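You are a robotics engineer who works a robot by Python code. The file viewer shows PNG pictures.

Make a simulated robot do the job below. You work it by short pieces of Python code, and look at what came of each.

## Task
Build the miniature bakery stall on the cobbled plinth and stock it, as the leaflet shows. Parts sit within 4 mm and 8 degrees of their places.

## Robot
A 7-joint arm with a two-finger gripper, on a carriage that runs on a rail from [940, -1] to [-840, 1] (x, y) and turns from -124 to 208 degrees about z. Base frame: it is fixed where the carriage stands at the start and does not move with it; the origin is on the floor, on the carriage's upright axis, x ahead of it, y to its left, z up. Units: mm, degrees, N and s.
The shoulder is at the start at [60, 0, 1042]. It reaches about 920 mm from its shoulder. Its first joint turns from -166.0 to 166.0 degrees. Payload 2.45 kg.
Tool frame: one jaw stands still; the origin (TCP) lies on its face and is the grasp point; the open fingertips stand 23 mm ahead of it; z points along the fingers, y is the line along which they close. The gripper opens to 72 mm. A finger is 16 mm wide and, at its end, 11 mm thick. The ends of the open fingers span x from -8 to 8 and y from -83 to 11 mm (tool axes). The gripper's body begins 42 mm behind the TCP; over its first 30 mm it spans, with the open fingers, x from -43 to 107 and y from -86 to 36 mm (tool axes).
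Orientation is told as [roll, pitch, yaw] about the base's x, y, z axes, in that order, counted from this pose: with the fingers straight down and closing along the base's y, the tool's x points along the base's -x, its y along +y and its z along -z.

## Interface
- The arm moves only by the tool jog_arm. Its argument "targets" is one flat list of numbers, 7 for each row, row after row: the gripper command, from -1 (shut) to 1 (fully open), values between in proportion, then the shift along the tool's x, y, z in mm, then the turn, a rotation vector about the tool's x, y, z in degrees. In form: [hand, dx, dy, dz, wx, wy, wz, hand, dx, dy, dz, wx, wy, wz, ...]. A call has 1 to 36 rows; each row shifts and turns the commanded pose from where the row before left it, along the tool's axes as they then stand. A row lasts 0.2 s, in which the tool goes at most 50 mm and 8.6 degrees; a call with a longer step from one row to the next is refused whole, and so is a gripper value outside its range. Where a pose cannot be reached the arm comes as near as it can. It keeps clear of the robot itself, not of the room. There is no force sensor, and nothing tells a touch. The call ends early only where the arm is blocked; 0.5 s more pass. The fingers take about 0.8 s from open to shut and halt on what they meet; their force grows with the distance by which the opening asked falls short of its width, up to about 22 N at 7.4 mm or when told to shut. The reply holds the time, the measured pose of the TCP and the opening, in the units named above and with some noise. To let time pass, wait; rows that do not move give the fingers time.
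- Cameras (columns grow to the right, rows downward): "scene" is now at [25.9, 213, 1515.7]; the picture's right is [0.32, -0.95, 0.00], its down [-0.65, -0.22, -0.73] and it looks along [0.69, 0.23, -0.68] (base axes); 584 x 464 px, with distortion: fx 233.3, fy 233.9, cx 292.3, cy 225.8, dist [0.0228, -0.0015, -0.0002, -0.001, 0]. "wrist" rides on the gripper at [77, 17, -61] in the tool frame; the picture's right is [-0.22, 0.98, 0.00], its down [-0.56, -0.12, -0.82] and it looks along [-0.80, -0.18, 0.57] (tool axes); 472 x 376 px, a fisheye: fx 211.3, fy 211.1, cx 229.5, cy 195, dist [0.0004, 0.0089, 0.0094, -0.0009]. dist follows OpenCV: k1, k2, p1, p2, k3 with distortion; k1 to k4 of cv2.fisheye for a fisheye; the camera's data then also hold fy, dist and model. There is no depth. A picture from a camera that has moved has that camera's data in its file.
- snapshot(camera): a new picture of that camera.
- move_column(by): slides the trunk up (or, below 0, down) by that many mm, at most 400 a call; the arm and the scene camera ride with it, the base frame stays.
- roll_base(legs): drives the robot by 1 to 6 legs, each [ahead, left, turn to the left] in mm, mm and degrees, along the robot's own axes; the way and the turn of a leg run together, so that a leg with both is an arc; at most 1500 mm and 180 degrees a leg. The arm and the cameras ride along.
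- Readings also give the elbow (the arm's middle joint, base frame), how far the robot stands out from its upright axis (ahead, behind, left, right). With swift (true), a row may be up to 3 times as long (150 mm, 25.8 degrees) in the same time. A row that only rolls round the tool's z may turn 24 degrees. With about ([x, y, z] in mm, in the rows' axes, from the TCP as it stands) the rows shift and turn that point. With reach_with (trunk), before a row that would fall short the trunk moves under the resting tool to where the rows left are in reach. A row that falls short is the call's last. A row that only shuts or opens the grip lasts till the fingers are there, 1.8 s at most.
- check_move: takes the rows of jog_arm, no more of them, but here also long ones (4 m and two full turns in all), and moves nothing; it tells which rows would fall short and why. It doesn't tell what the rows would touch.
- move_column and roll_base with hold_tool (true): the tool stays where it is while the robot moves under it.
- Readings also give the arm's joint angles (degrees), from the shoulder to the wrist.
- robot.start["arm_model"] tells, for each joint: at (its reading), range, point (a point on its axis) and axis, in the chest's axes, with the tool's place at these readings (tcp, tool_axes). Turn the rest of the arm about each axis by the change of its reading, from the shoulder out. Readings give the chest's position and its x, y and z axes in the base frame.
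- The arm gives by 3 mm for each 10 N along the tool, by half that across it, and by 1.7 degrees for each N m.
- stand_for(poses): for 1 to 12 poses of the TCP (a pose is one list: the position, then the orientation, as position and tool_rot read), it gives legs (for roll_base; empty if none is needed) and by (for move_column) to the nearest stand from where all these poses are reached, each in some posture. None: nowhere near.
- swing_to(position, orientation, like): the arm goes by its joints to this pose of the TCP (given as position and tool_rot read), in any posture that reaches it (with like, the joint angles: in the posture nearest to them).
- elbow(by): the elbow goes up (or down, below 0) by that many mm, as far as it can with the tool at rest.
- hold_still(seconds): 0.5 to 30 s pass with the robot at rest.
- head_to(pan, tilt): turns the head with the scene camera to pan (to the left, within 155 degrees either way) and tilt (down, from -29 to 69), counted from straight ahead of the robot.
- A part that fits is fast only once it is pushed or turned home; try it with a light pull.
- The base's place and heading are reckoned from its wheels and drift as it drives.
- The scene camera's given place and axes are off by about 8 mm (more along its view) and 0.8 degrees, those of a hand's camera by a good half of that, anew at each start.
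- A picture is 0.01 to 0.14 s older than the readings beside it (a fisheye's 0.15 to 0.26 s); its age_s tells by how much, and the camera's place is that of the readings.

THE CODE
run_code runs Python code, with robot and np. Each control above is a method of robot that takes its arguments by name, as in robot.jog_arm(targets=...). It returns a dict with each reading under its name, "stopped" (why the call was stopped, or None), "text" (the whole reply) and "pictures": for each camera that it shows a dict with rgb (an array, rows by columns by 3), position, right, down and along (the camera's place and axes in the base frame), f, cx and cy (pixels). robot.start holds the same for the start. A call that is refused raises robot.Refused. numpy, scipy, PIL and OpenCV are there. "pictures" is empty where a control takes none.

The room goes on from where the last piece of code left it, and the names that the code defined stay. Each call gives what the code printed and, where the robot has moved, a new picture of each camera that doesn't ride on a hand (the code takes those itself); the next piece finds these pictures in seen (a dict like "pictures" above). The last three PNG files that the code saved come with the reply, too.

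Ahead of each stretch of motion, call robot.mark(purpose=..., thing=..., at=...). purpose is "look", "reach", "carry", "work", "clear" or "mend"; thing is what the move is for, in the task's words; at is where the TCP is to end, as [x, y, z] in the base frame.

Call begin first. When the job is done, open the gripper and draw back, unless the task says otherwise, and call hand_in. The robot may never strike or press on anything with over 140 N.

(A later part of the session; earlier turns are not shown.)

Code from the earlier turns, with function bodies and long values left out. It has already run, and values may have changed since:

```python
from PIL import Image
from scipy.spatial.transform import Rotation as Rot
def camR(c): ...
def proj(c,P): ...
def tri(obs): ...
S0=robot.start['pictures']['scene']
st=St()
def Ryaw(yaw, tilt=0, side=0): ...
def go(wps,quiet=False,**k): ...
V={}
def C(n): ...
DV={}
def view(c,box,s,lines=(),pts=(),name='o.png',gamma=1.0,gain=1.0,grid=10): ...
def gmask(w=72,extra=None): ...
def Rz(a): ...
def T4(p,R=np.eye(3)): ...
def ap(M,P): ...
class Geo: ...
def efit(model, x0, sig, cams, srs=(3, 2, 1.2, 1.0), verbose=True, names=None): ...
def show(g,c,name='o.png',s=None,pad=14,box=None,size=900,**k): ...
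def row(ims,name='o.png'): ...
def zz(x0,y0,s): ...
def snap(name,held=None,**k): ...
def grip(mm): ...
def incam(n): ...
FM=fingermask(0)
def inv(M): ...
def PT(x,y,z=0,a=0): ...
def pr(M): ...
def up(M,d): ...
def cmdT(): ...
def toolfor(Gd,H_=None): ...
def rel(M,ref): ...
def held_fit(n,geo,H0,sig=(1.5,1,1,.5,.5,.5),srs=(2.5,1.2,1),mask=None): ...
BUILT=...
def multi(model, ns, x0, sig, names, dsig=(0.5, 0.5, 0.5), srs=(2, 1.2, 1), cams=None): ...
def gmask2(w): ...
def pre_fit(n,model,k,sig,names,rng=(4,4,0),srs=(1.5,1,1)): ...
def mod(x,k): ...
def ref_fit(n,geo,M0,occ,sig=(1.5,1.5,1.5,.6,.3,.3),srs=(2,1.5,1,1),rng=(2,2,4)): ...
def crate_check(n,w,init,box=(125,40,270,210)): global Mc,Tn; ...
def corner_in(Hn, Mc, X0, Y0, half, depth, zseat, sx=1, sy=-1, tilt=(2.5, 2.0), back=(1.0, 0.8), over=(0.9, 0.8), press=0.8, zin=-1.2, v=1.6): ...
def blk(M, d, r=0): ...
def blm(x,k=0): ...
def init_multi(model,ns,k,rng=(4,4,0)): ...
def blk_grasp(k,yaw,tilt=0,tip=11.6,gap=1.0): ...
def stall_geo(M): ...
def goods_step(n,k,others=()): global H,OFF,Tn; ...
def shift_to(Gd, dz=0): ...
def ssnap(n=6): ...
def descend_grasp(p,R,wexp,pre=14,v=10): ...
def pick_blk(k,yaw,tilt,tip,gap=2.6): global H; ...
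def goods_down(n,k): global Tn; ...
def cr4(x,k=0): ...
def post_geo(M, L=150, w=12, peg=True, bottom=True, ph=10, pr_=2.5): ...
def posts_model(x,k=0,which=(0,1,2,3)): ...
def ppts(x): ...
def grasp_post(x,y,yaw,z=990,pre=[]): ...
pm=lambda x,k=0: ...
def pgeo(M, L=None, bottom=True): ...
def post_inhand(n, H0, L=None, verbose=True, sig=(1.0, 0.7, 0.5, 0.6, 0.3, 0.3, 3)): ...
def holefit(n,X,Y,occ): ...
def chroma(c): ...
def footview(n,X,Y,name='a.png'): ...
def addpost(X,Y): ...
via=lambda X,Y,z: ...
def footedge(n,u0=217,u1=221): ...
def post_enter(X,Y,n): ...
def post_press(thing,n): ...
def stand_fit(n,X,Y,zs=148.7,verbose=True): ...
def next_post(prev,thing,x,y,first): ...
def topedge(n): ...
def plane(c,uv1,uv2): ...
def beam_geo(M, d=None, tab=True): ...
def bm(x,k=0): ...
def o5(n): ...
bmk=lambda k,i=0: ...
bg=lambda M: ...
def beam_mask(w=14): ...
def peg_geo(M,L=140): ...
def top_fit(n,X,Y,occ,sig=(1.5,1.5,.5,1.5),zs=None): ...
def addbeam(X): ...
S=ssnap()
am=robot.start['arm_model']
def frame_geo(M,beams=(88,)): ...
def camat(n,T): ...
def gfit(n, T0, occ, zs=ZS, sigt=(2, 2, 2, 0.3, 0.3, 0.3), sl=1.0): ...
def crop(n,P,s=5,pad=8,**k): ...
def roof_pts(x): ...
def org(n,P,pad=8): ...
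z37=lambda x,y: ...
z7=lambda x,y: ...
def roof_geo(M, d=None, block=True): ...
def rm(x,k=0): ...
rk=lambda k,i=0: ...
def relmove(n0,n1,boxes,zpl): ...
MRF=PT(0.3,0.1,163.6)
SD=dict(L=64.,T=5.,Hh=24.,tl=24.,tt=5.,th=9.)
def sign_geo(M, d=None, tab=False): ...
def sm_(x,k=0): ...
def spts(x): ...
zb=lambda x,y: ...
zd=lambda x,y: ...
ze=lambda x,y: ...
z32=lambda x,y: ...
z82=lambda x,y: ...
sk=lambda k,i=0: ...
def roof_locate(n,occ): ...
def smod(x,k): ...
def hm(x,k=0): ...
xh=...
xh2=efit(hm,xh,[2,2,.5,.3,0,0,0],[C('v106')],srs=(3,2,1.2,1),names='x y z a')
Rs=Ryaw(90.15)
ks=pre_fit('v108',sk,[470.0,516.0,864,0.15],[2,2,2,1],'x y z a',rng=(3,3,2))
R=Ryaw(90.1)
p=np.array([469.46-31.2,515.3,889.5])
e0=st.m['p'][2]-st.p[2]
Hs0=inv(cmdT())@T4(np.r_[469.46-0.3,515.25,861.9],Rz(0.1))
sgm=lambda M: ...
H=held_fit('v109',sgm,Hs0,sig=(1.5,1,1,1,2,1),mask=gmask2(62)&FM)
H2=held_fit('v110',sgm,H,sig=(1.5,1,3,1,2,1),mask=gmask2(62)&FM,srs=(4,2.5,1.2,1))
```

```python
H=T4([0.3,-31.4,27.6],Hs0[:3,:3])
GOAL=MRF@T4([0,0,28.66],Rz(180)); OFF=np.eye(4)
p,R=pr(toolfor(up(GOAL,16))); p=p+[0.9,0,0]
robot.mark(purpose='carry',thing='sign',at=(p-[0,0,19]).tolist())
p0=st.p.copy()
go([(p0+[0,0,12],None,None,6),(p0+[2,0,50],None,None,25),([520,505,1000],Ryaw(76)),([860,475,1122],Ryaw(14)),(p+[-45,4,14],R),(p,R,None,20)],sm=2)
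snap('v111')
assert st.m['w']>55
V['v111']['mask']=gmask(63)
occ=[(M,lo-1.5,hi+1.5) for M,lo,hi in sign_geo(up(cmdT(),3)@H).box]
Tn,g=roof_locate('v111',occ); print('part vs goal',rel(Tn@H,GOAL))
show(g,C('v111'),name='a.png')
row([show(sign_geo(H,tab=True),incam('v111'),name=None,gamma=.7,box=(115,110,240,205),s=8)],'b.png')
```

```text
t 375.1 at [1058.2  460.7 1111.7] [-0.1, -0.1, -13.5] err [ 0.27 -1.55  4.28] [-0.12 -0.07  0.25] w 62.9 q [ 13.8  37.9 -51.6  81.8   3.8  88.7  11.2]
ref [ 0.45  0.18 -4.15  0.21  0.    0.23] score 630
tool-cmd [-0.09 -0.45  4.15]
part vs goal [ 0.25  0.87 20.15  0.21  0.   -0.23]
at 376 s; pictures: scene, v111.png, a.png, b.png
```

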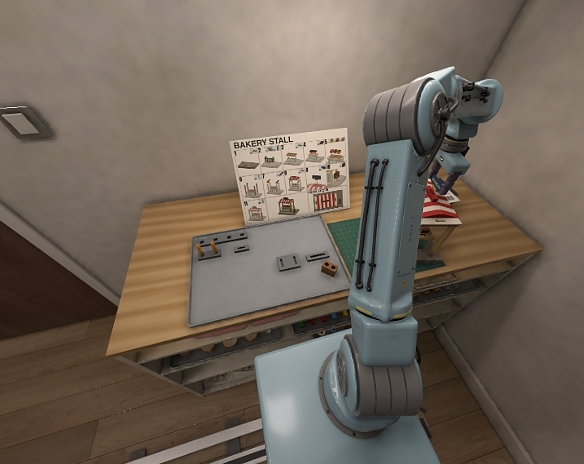

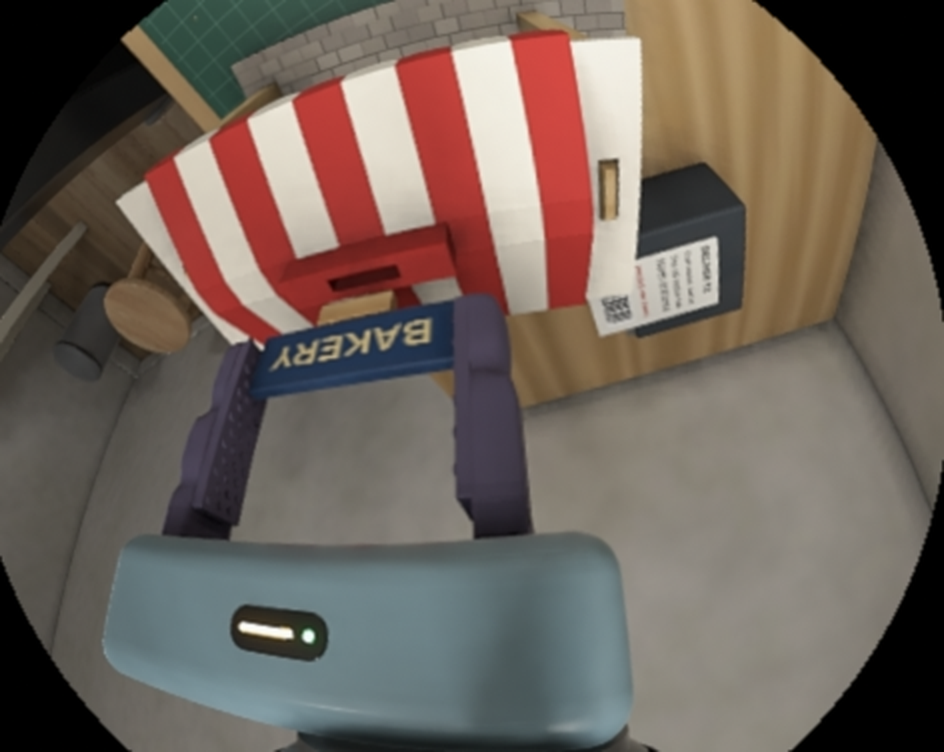

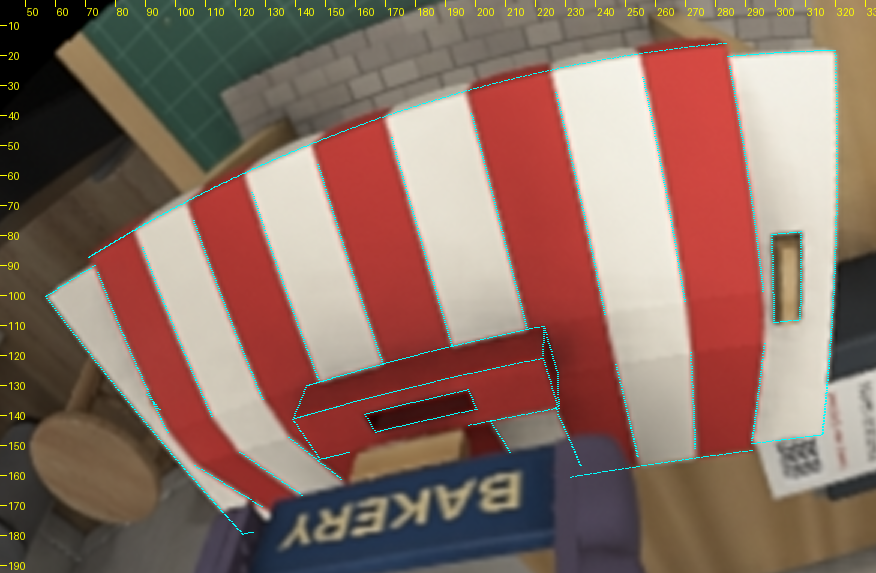

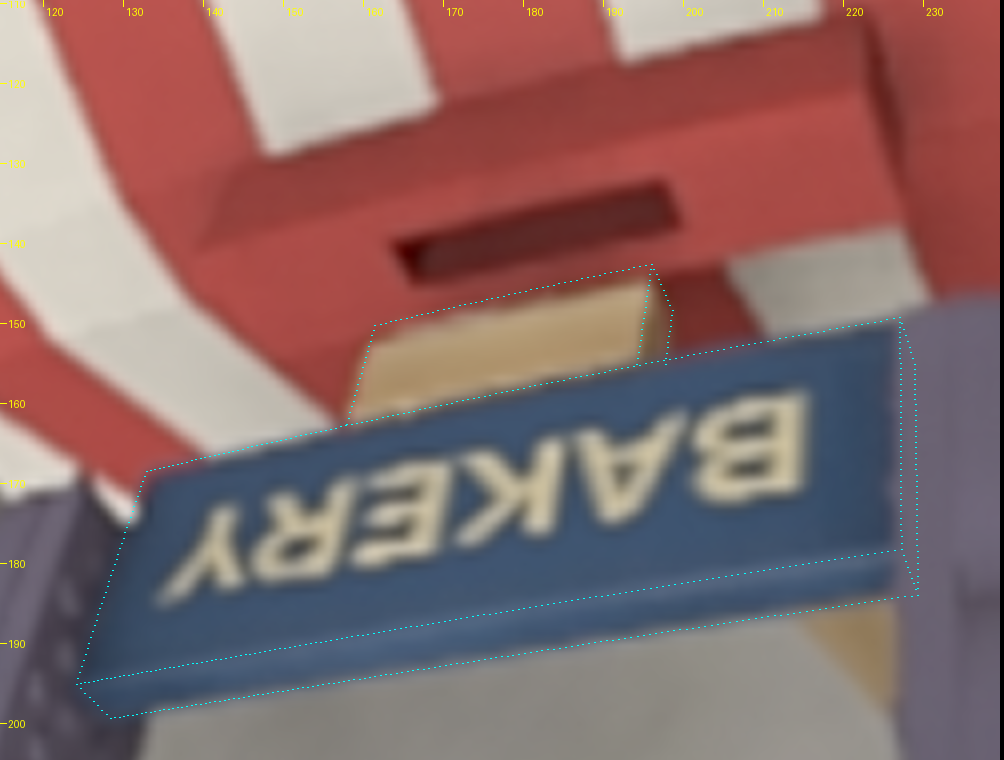

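```python
ci=incam('v111'); m=np.ones((376,472),bool); m[:,225:]=0; ci['mask']=m
def smod(x,k):
    d=dict(SD); d.update(L=x[6],T=x[7],Hh=x[8],th=x[9],tl=x[10],tt=x[7]); return sign_geo(T4(H[:3,3]+x[:3],Rot.from_rotvec(x[3:6],degrees=True).as_matrix()@H[:3,:3]),d,tab=True)
for sL,sy in ((0.01,0.01),(1,0.01),(1,1)):
    x=efit(smod,[-1,-0.05,1,0,0,0,63.8,4.9,21.5,9.5,23.9],[2,sy,2,.3,2,.5,sL,.1,1,1,.15],[ci],srs=(2,1.2,1),names='dx dy dz rx ry rz L T H th tl')
    if sL<0.1: xx=x
show(smod(xx,0),ci,name='a.png',gamma=.7,box=(115,110,240,205),s=8)
```

```text
dx=-0.59(0.26) dy=-0.05(0.01) dz=0.55(0.30) rx=-0.04(0.24) ry=-1.69(0.83) rz=-0.18(0.26) L=63.80(0.01) T=4.93(0.09) H=21.30(0.28) th=9.44(0.24) tl=23.88(0.14)
  n,med px: [(184, 0.16)]
dx=-0.52(0.31) dy=-0.05(0.01) dz=0.47(0.35) rx=-0.04(0.24) ry=-1.77(0.88) rz=-0.19(0.27) L=63.48(0.73) T=4.92(0.09) H=21.30(0.28) th=9.45(0.25) tl=23.88(0.15)
  n,med px: [(183, 0.15)]
dx=-0.95(0.76) dy=-0.33(0.41) dz=0.89(0.83) rx=-0.05(0.24) ry=-1.95(0.94) rz=-0.17(0.27) L=63.56(0.80) T=4.93(0.09) H=21.43(0.40) th=9.59(0.30) tl=23.89(0.15)
  n,med px: [(181, 0.14)]
at 376 s; pictures: a.png
```

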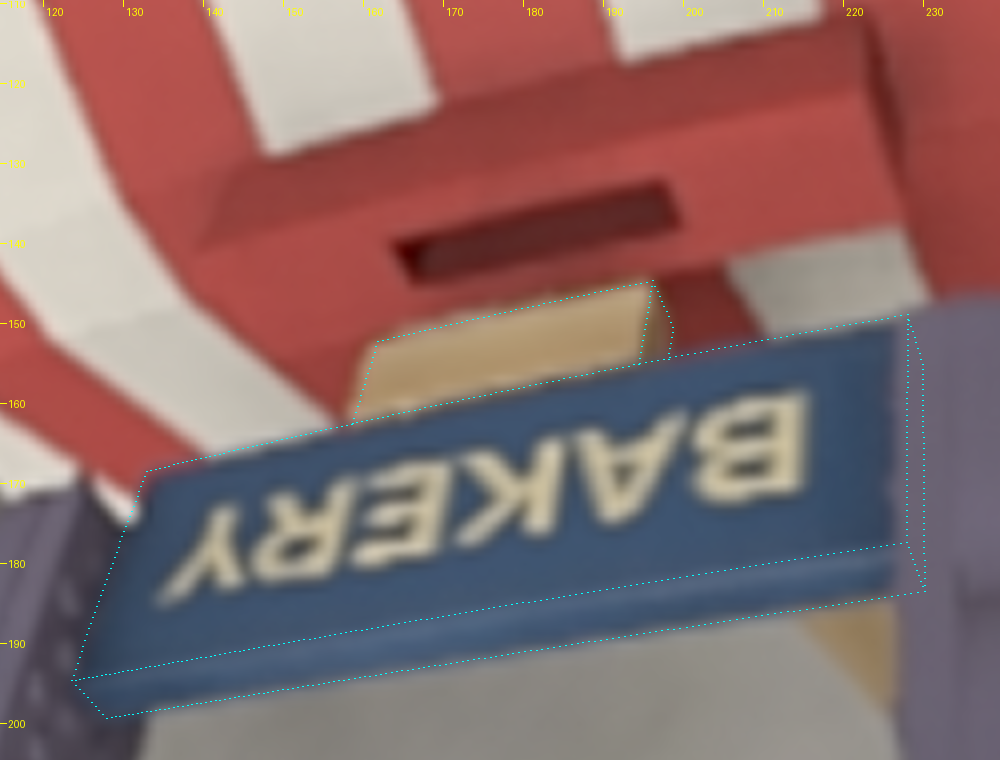

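```python
SD.update(L=63.8,T=4.9,Hh=21.4,th=9.6,tl=23.9)
H=T4([-0.45,-31.45,28.15],Hs0[:3,:3]); print(rel(Tn@H,GOAL))
OFF=inv(Tn)@cmdT(); q,Rq=pr(toolfor(GOAL)); z0=st.m['p'][2]-st.p[2]
go([(q+[0,0,13],Rq,None,4),(q+[0,0,6.3],Rq,None,2.2)],sm=1)
print('give',st.m['p'][2]-st.p[2]-z0)
snap('v112',save=False); V['v112']['mask']=gmask(63)
occ=[(M,lo-1.5,hi+1.5) for M,lo,hi in sign_geo(up(cmdT(),4)@H).box]; DV['v112']=np.r_[0,0,0,0,0,3.]
Tn,g=roof_locate('v112',occ); print('part vs goal',rel(Tn@H,GOAL))
show(sign_geo(H,tab=True),incam('v112'),name='a.png',gamma=.7,box=(115,110,240,205),s=8)
```

```text
[ 0.3   1.62 19.6   0.21  0.   -0.23]
t 377.0 at [1057.2  460.9 1097.7] [0.1, 0.3, -13.5] err [ 0.81 -2.03  3.59] [0.12 0.06 0.02] w 62.9 q [ 13.9  38.6 -51.1  83.2   5.4  86.8  11.4]
give -0.6983321114323644
ref [ 0.33  0.24 -0.64  0.15  0.07  0.15] score 537
tool-cmd [ 0.06 -0.43  3.68]
part vs goal [-0.09  0.14  5.79 -0.07  0.06  0.08]
at 378 s; pictures: scene, a.png
```

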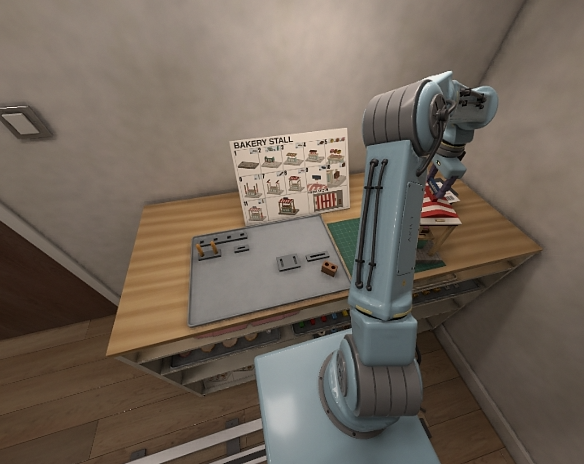

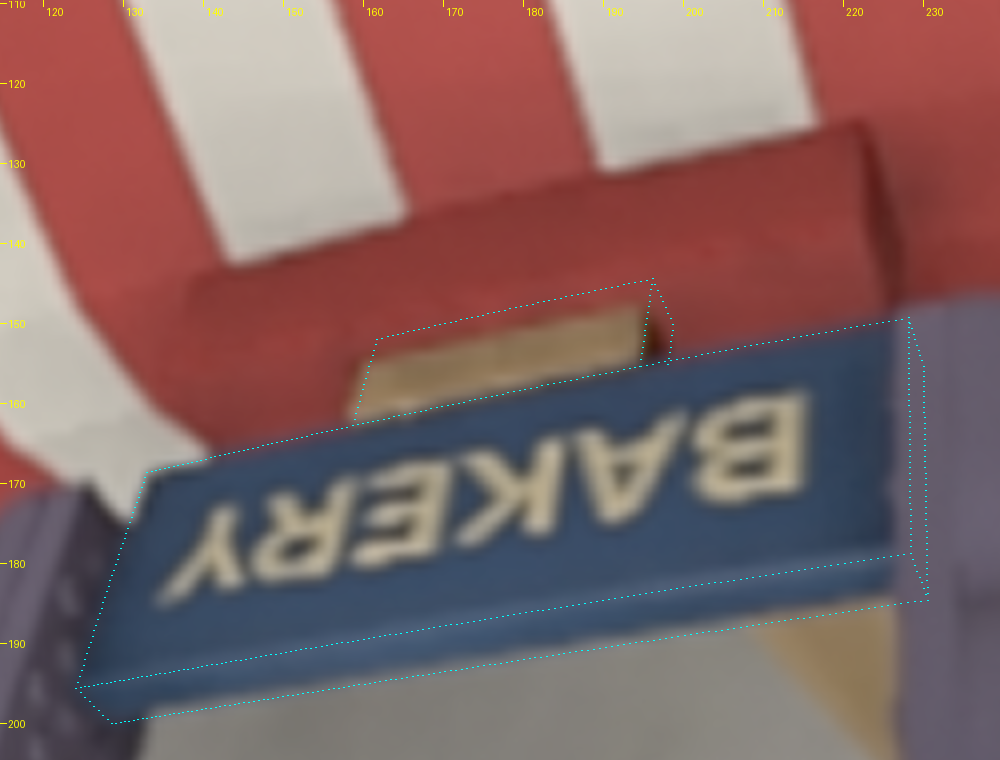

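```python
t=st.p+[0,0,-9.3]; robot.mark(purpose='work',thing='sign',at=t.tolist()); z0=st.m['p'][2]-st.p[2]
go([(t,None,None,2.4)],sm=1)
print('give',st.m['p'][2]-st.p[2]-z0)
snap('v113',save=False); V['v113']['mask']=gmask(63)
occ=[(M,lo-1.5,hi+1.5) for M,lo,hi in sign_geo(up(cmdT(),7)@H).box]; DV['v113']=np.r_[0,0,0,0,0,7.]
Tn,g=roof_locate('v113',occ); print('part vs goal',rel(Tn@H,GOAL))
show(sign_geo(H,tab=True),incam('v113'),name='a.png',gamma=.7,box=(115,110,240,205),s=8)
PK=[[x,y,z] for x in (710,756) for y in (340,386) for z in (853,890)]
for n in V:
    c=C(n); P=np.array([733,363,870.]); uv=proj(c,[P])[0]; d=np.linalg.norm(np.array(c['position'])-P); v=(P-c['position'])@camR(c).T
    if 0<uv[0]<472 and 0<uv[1]<265 and v[2]>0 and d<300: print(n,uv,d,c['position'])
```

```text
t 378.6 at [1056.5  460.2 1090.8] [0.0, 0.3, -13.5] err [ 0.11 -2.73  5.99] [0.02 0.08 0.02] w 62.9 q [ 13.9  39.  -51.   83.7   6.   85.9  11.5]
give 2.3999999999998636
ref [ 0.4   0.35 -0.32  0.46 -0.18  0.1 ] score 549
tool-cmd [-0.1  -0.21  7.22]
part vs goal [-0.15  0.11  0.17  0.24 -0.18  0.13]
v7 [169.75 116.81] 246.85785350834368 [ 618.71  454.98 1068.54]
v8 [157.34 133.27] 209.30462468544977 [ 628.87  455.01 1026.52]
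v9 [151.1  171.47] 166.53051335238885 [632.13 445.8  973.45]
v10 [159.   110.53] 202.52860224021165 [ 648.63  445.8  1034.45]
v20 [85.17 72.85] 198.36839281693904 [ 610.2   342.63 1024.45]
v27 [53.5  92.05] 228.17683043908224 [ 566.2   343.33 1024.45]
v54 [111.51 158.52] 192.91874150654647 [ 657.45  254.83 1010.75]
v88 [448.05  25.44] 297.9583078256995 [ 944.46  282.04 1063.67]
v89 [452.25  26.88] 294.24889703652804 [ 944.59  282.37 1057.91]
v101 [ 99.92 230.83] 283.2587926568536 [559.25 565.52 965.03]
at 379 s; pictures: scene, a.png
```

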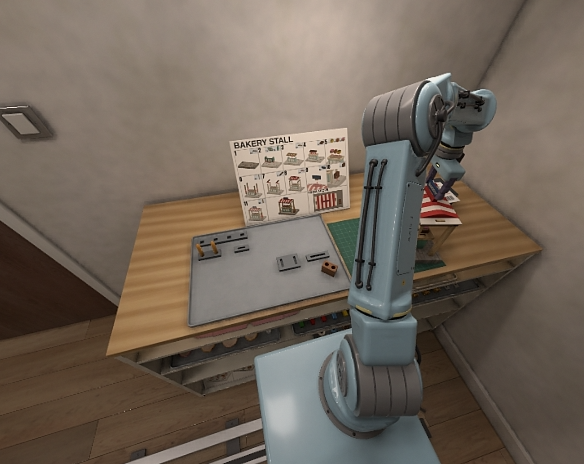

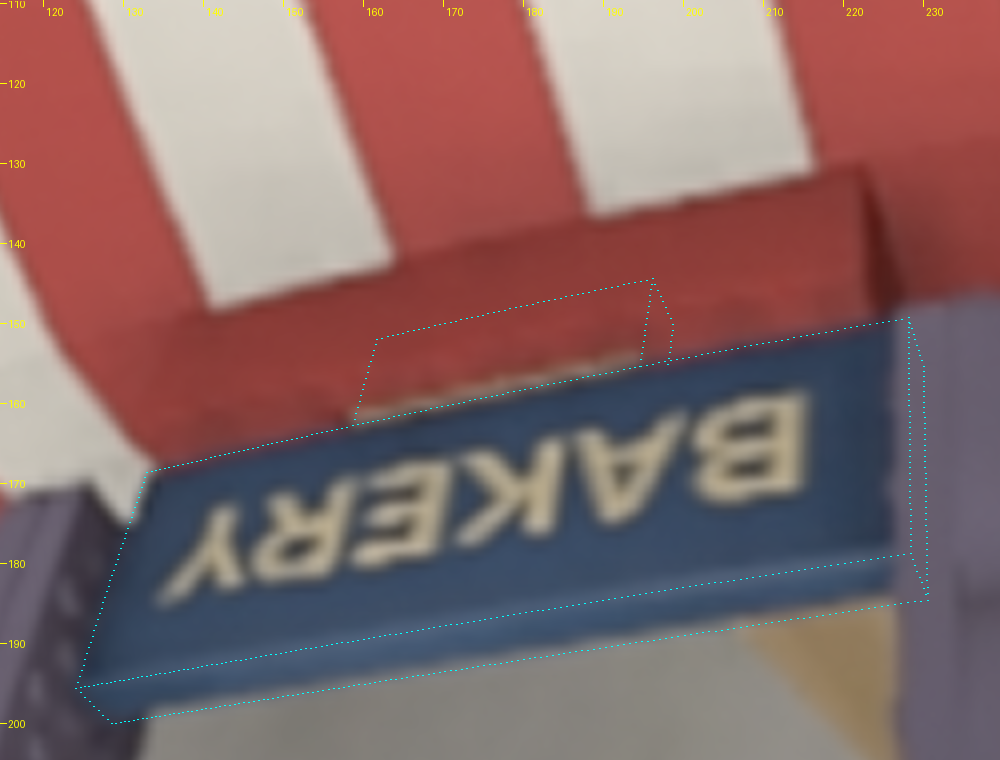

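```python
SIGN=sign_geo(GOAL); BUILT.box+=SIGN.box
ims=[crop(n,PK,6,gamma=.7) for n in ('v8','v20','v54')]; row(ims,'a.png'); print([(n,org(n,PK),i.width) for n,i in zip(('v8','v20','v54'),ims)])
row([view(C('v92'),(230,45,285,100),10,name=None,gamma=.8),view(C('v73'),(140,90,210,140),10,name=None,gamma=.8)],'b.png')
```

```text
[('v8', (111, 90), 516), ('v20', (31, 23), 618), ('v54', (68, 113), 510)]
at 379 s; pictures: a.png, b.png
```

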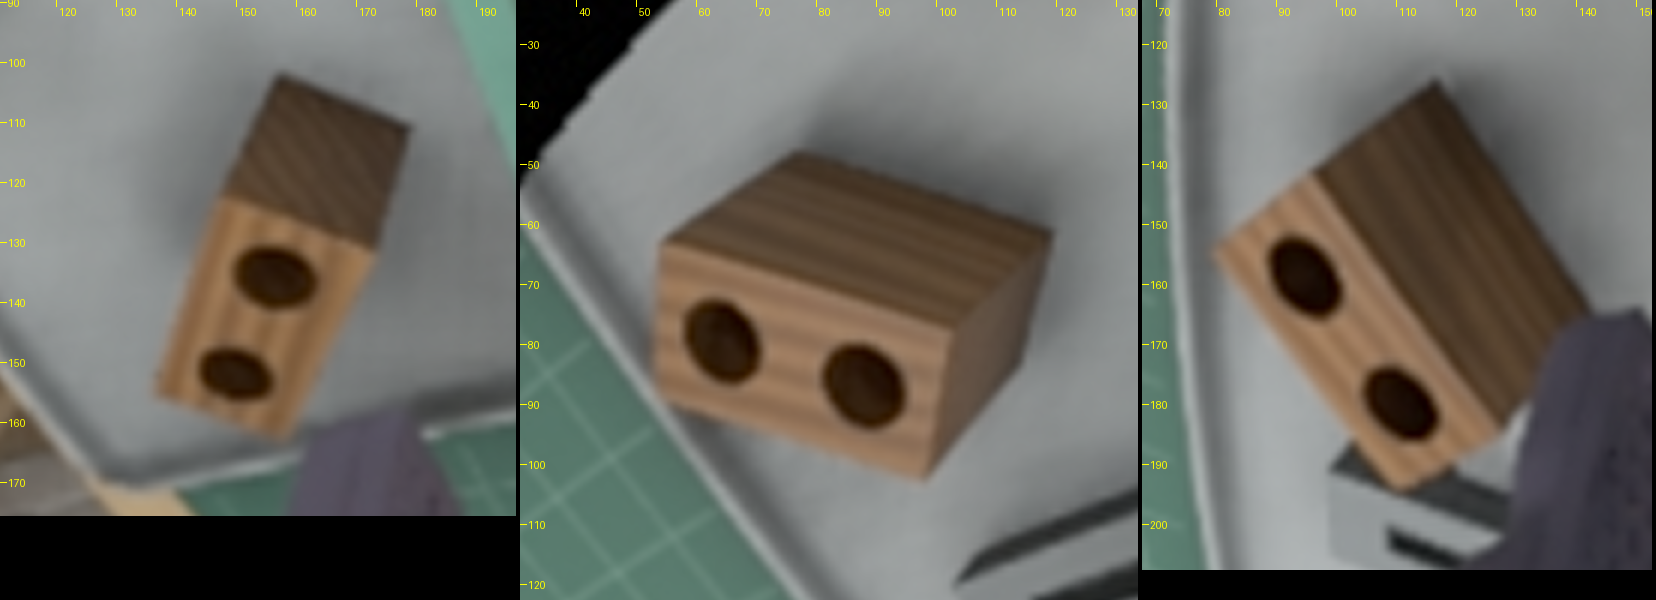

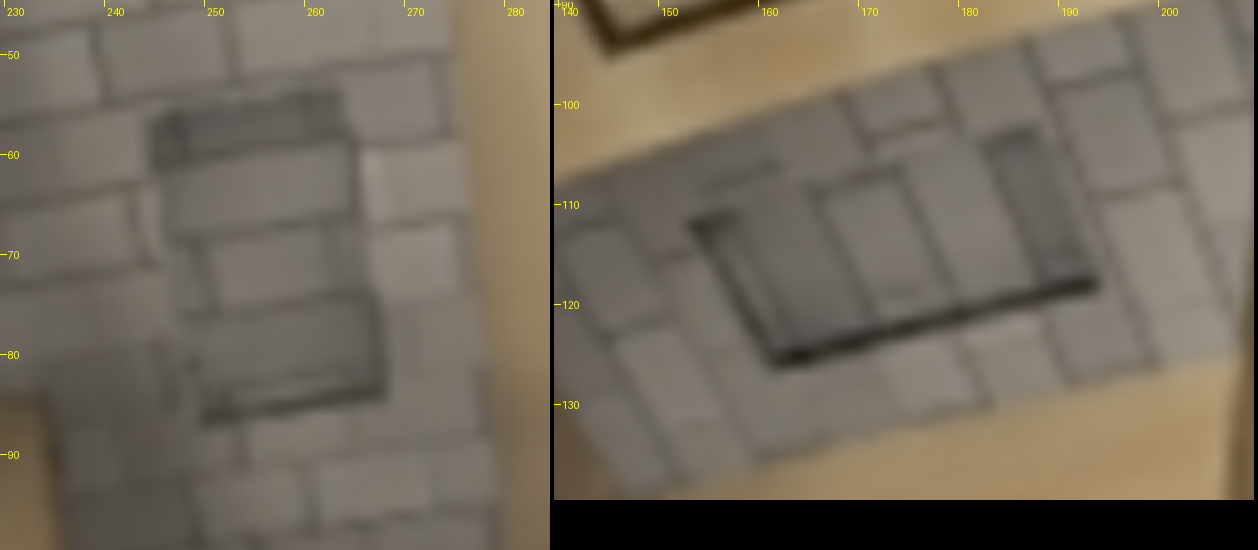

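```python
KD=dict(L=44.,W=24.,Hh=33.,hp=11.,hr=6.)
def basket_geo(M,d=None):
    # origin: centre of the bottom; x along the long side
    d=KD if d is None else d; g=Geo(); g.addbox(M,[-d['L']/2,-d['W']/2,0],[d['L']/2,d['W']/2,d['Hh']])
    for s in (-1,1): g.addcirc(M,s*d['hp'],0,d['hr'],z=d['Hh'],n=16)
    return g
def km(x,k=0): return basket_geo(T4(x[:3],Rz(x[3])),dict(zip(['L','W','Hh','hp','hr'],x[4:9])))
z8=zz(111,90,6); z20=lambda x,y:zz(31,23,6)(x-520,y); z54=lambda x,y:zz(68,113,6)(x-1142,y)
ha=tri([(C('v8'),z8(275,278)),(C('v20'),z20(864,386)),(C('v54'),z54(1401,403))]); hb=tri([(C('v8'),z8(236,374)),(C('v20'),z20(723,342)),(C('v54'),z54(1305,278))]); print(ha,hb)
cen=(ha[0]+hb[0])/2; d=hb[0]-ha[0]; az=np.degrees(np.arctan2(d[1],d[0])); print(cen,az,np.linalg.norm(d))
xk=multi(km,['v20','v8','v54','v27','v9'],np.r_[cen[:2],853,az,44,24,cen[2]-853,11,6],[2,2,2,2,2,2,2,1,1],'x y z a L W H hp hr',dsig=(1,1,1),srs=(3,2,1.2,1))
row([show(km(xk),C(n),name=None,s=7,gamma=.7) for n in ('v20','v8')],'a.png')
def rec(x,k=0):
    g=Geo(); M=PT(x[0],x[1]); g.addrect(M,0,0,x[2],x[3]); 
    g.addpoly(M,[[x[2]/2,-x[3]/2,-x[4]],[x[2]/2,x[3]/2,-x[4]]],[-1,0,0],close=False); return g
for dpt in (2,3,4): pass
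ims=[show(rec([126.15,-25.1,24.9,45.1,dd]),C('v73'),name=None,s=9,gamma=.8,box=(145,95,200,135)) for dd in (2,3,4)]; row(ims,'b.png')
```

```text
(array([724.01, 371.21, 887.19]), [[0.2, -0.1], [-0.1, -0.7], [-0.2, 0.4]]) (array([739.82, 356.05, 887.22]), [[0.2, 0.0], [-0.0, -0.7], [-0.2, 0.4]])
[731.92 363.63 887.2 ] -43.80456419876201 21.905738954647937
x=731.93(0.55) y=363.93(0.11) z=853.85(0.77) a=-43.85(0.11) L=43.70(0.22) W=23.81(0.12) H=33.74(0.18) hp=11.04(0.07) hr=6.31(0.05) d=-0.14(0.30) d=-0.53(0.54) d=-0.24(0.43) d=-0.16(0.34) d=-0.76(0.47) d=-0.51(0.40) d=0.45(0.43) d=0.22(0.10) d=-1.26(0.39) d=-0.32(0.26) d=-0.12(0.49) d=0.02(0.35)
  n,med px: [(170, 0.1), (111, 0.1), (126, 0.14), (142, 0.11), (145, 0.11)]
at 379 s; pictures: a.png, b.png
```

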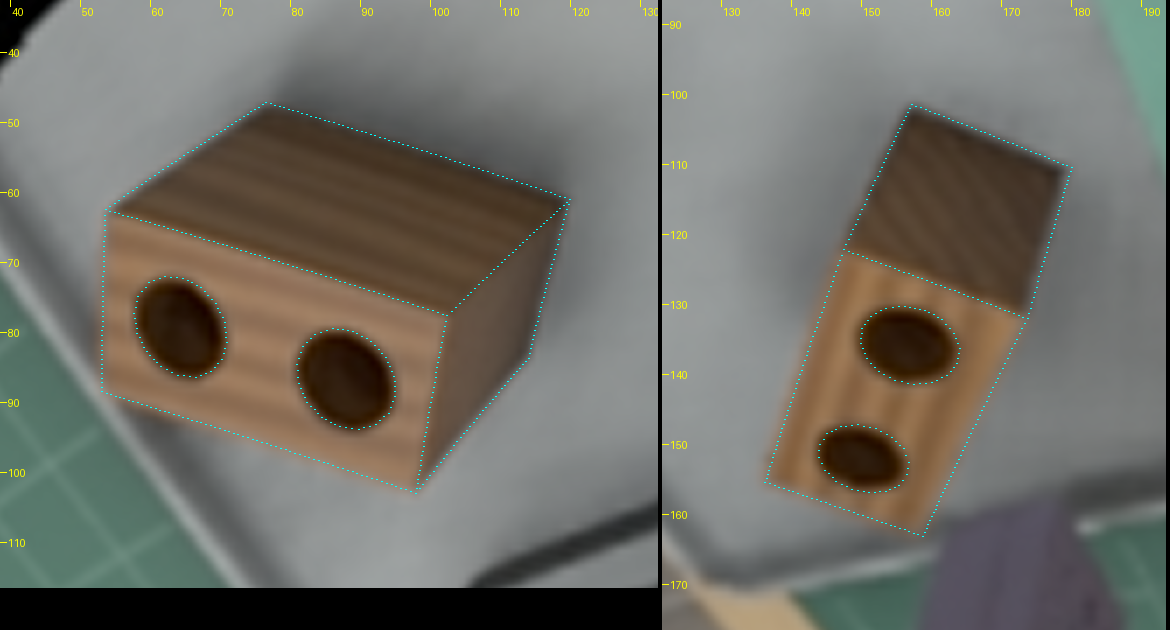

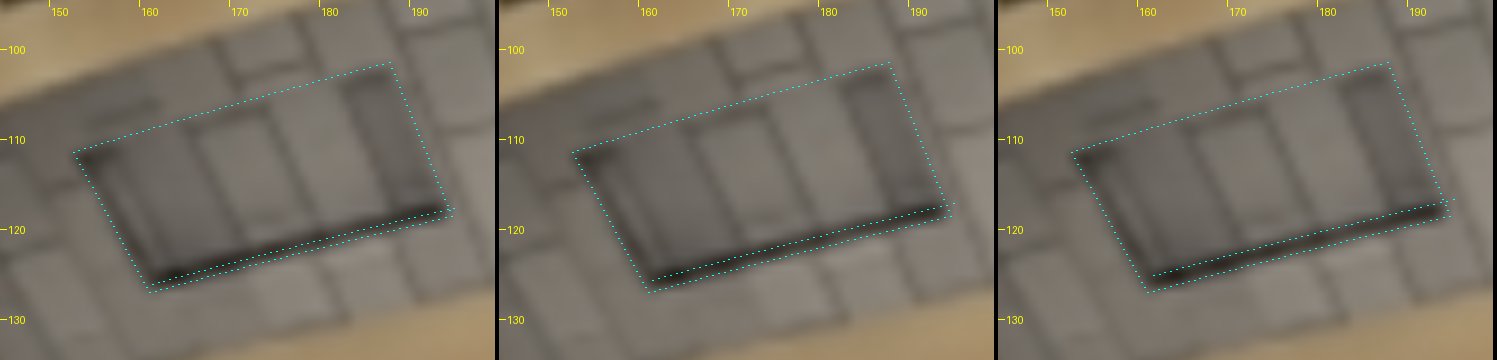

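```python
AT=np.array(am['at']); AP=np.array(am['point']); AX=np.array(am['axis']); AX/=np.linalg.norm(AX,axis=1)[:,None]
def fk(q,chest=None):
    if chest is None: chest=CH
    M=chest.copy(); Ms=[]
    for i in range(7):
        R=Rot.from_rotvec(AX[i]*np.radians(q[i]-AT[i])).as_matrix(); M=M@T4(AP[i]-R@AP[i],R); Ms.append(M)
    return Ms,M@T4(am['tcp'],np.array(am['tool_axes']).T)
L=st.last; CH=T4(L['chest position'],np.array(L['chest axes']).T)
Ms,Tt_=fk(L['joint angles']); print(Tt_,L['position'],L['elbow'],ap(Ms[3],[AP[3]]))
S4=ssnap(10); S4['q']=L['joint angles']; S['q']=[17.2,48.1,-46.7,73.5,9.6,86.3,15.5]
def skel(q):
    Ms,T=fk(q); return [ap(Ms[1],[AP[1]])[0],ap(Ms[3],[AP[3]])[0],ap(Ms[4],[AP[4]])[0],ap(Ms[5],[AP[5]])[0],ap(Ms[6],[AP[6]])[0],T[:3,3]]
a=view(S4,(385,60,480,215),6,name=None,lines=[skel(S4['q'])],pts=skel(S4['q']))
b=view(S,(385,60,480,215),6,name=None,lines=[skel(S['q'])],pts=skel(S['q']))
row([a,b],'a.png')
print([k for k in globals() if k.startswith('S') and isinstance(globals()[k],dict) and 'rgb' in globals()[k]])
```

```text
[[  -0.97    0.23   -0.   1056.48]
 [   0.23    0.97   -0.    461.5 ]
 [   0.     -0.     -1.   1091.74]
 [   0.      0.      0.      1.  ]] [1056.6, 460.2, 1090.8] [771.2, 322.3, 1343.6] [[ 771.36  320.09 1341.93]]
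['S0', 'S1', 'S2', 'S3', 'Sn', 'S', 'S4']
at 379 s; pictures: a.png
```

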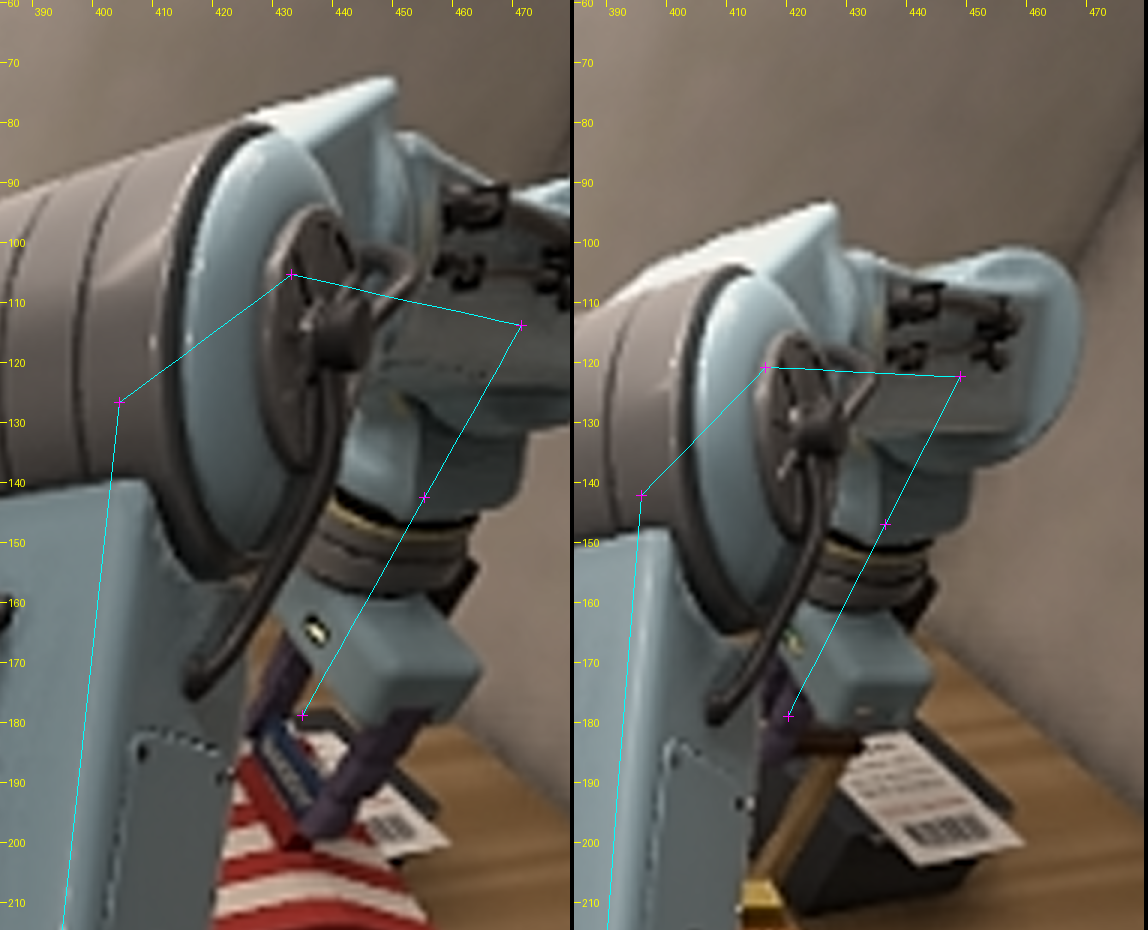

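```python
ims=[view(globals()[k],(0,0,584,464),1,name=None,grid=0) for k in ('S0','S1','S3','Sn')]
o=Image.new('RGB',(1168,928)); [o.paste(im,((i%2)*584,(i//2)*464)) for i,im in enumerate(ims)]; o.save('a.png')
print({k:v for k,v in robot.start.items() if k not in ('pictures','text','arm_model')})
print(robot.start['text'][:1500])
```

```text
{'stopped': None, 'time_s': 0.0, 'position': [521.2, 170.6, 1200.6], 'tool_rot': [0.0, 0.0, -0.1], 'width': 71.9, 'joint angles': [-24.0, 18.7, -5.1, 83.7, -26.0, 92.8, -8.9], 'elbow': [212.2, 65.7, 1413.4], 'trunk travel left (down, up)': [-525.0, 65.0], 'robot x, y, heading': [-0.0, 0.1, 0.1], 'stands out': [1150.0, 1050.0, 244.0, 218.0], 'chest position': [-0.1, -0.3, 1041.9], 'chest axes': [[1.0, 0.0, 0.0], [0.0, 1.0, 0.0], [0.0, 0.0, 1.0]], 'head pan, tilt': [18.4, 43.1]}
time_s: 0.0
position: [521.2, 170.6, 1200.6]
tool_rot: [0.0, 0.0, -0.1]
width: 71.9
joint angles: [-24.0, 18.7, -5.1, 83.7, -26.0, 92.8, -8.9]
elbow: [212.2, 65.7, 1413.4]
trunk travel left (down, up): [-525.0, 65.0]
robot x, y, heading: [-0.0, 0.1, 0.1]
stands out: [1150.0, 1050.0, 244.0, 218.0]
chest position: [-0.1, -0.3, 1041.9]
chest axes: [[1.0, 0.0, 0.0], [0.0, 1.0, 0.0], [0.0, 0.0, 1.0]]
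head pan, tilt: [18.4, 43.1]
at 379 s; pictures: a.png
```

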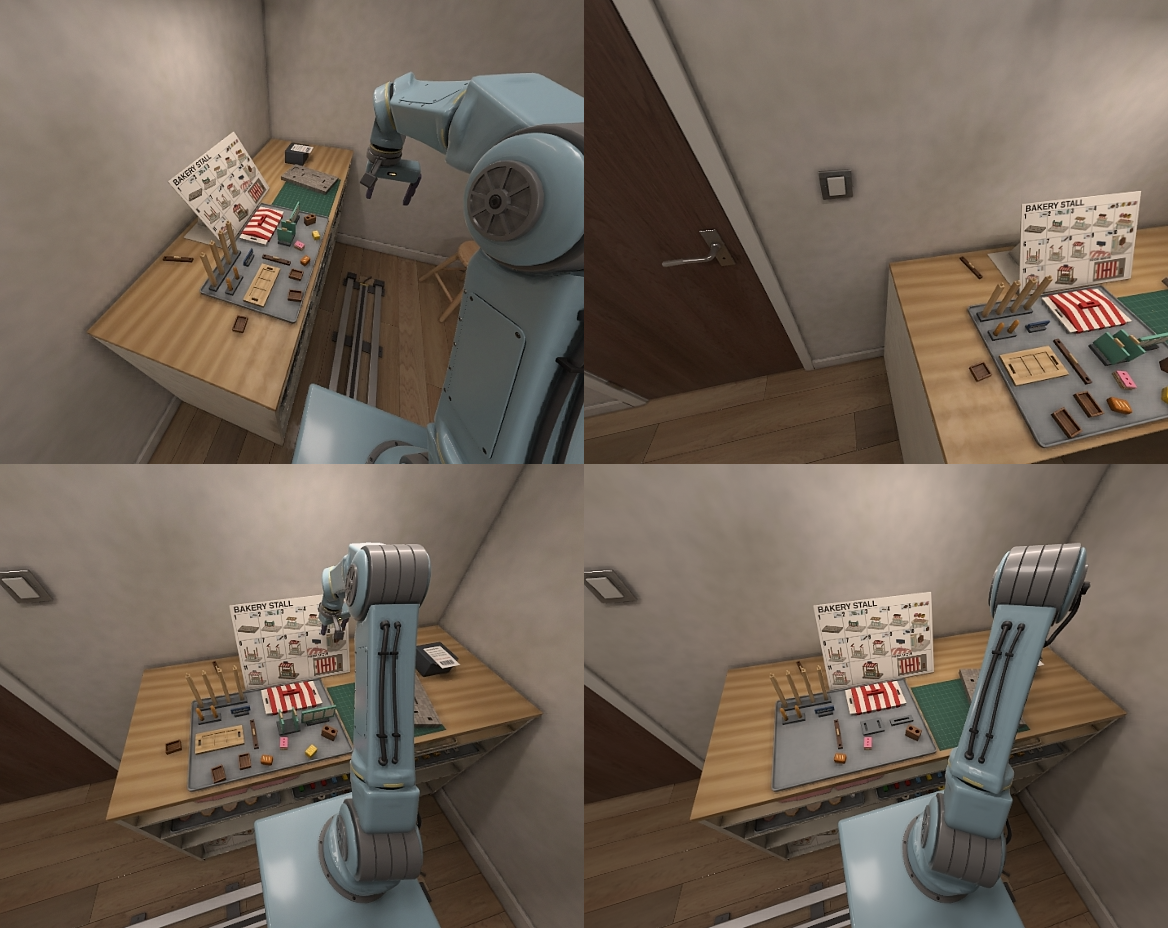

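```python
def frames(q,chest=None):
    Ms,T=fk(q,chest)
    z5=AX[4]; y5=AX[5]-z5*(AX[5]@z5); y5/=np.linalg.norm(y5); F5=Ms[4]@T4(AP[5],np.c_[np.cross(y5,z5),y5,z5])   # forearm: z along it, y the wrist's pitch axis, origin at the wrist
    z6=AX[6]; y6=AX[5]
    F6=Ms[5]@T4(AP[5],np.c_[np.cross(y5,z6)/np.linalg.norm(np.cross(y5,z6)),np.cross(z6,np.cross(y5,z6))/np.linalg.norm(np.cross(y5,z6)),z6])
    y4=AX[3]; F4=Ms[3]@T4(AP[4],np.c_[np.cross(y4,z5),y4,z5])
    return dict(F4=F4,F5=F5,F6=F6,T=T,E=Ms[3]@T4(AP[3],np.c_[np.cross(y4,z5),y4,z5]))
print('axis6.axis7',AX[5]@AX[6],'axis5.axis6',AX[4]@AX[5],'axis4.axis5',AX[3]@AX[4])
def boxl(M,lo,hi):
    g=Geo(); g.addbox(M,lo,hi); return [np.array([a,b]) for a,b,_ in g.seg]
def circl(M,r,z,axis='z'):
    a=np.linspace(0,2*np.pi,25); P=np.c_[r*np.cos(a),r*np.sin(a),np.full(25,z)] if axis=='z' else np.c_[r*np.cos(a),np.full(25,z),r*np.sin(a)]
    return [ap(M,P)]
def armlines(q,chest=None):
    F=frames(q,chest); Ls=[]
    Ls+=boxl(F['T'],[-25,-86,-77],[25,36,-42])+circl(F['T'],37,-80)+circl(F['T'],37,-112)
    Ls+=[(l,(255,255,0)) for l in circl(F['F5'],50,45,'y')+circl(F['F5'],50,-45,'y')]
    Ls+=[(l,(0,255,0)) for l in boxl(F['F5'],[-40,-40,-200],[40,40,-40])]
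    Ls+=[np.array([F['T'][:3,3],ap(F['T'],[[0,0,23]])[0]]),ap(F['T'],[[0,-72,0],[0,-72,23]])]
    return Ls
c0=dict(robot.start['pictures']['scene']); c0['rgb']=S0['rgb']; c0.update({k:S0[k] for k in S0})
CH0=T4([0,-.3,1041.9])
row([view(c0,(345,55,490,215),6,name=None,lines=armlines(AT,CH0)),view(c0,(345,55,490,215),6,name=None)],'a.png')
row([view(S4,(415,60,510,215),6,name=None,lines=armlines(S4['q'])),view(S4,(415,60,510,215),6,name=None)],'b.png')
```

```text
axis6.axis7 0.5001679143900726 axis5.axis6 0.5002243958519446 axis4.axis5 2.0071545710626998e-05
at 379 s; pictures: a.png, b.png
```

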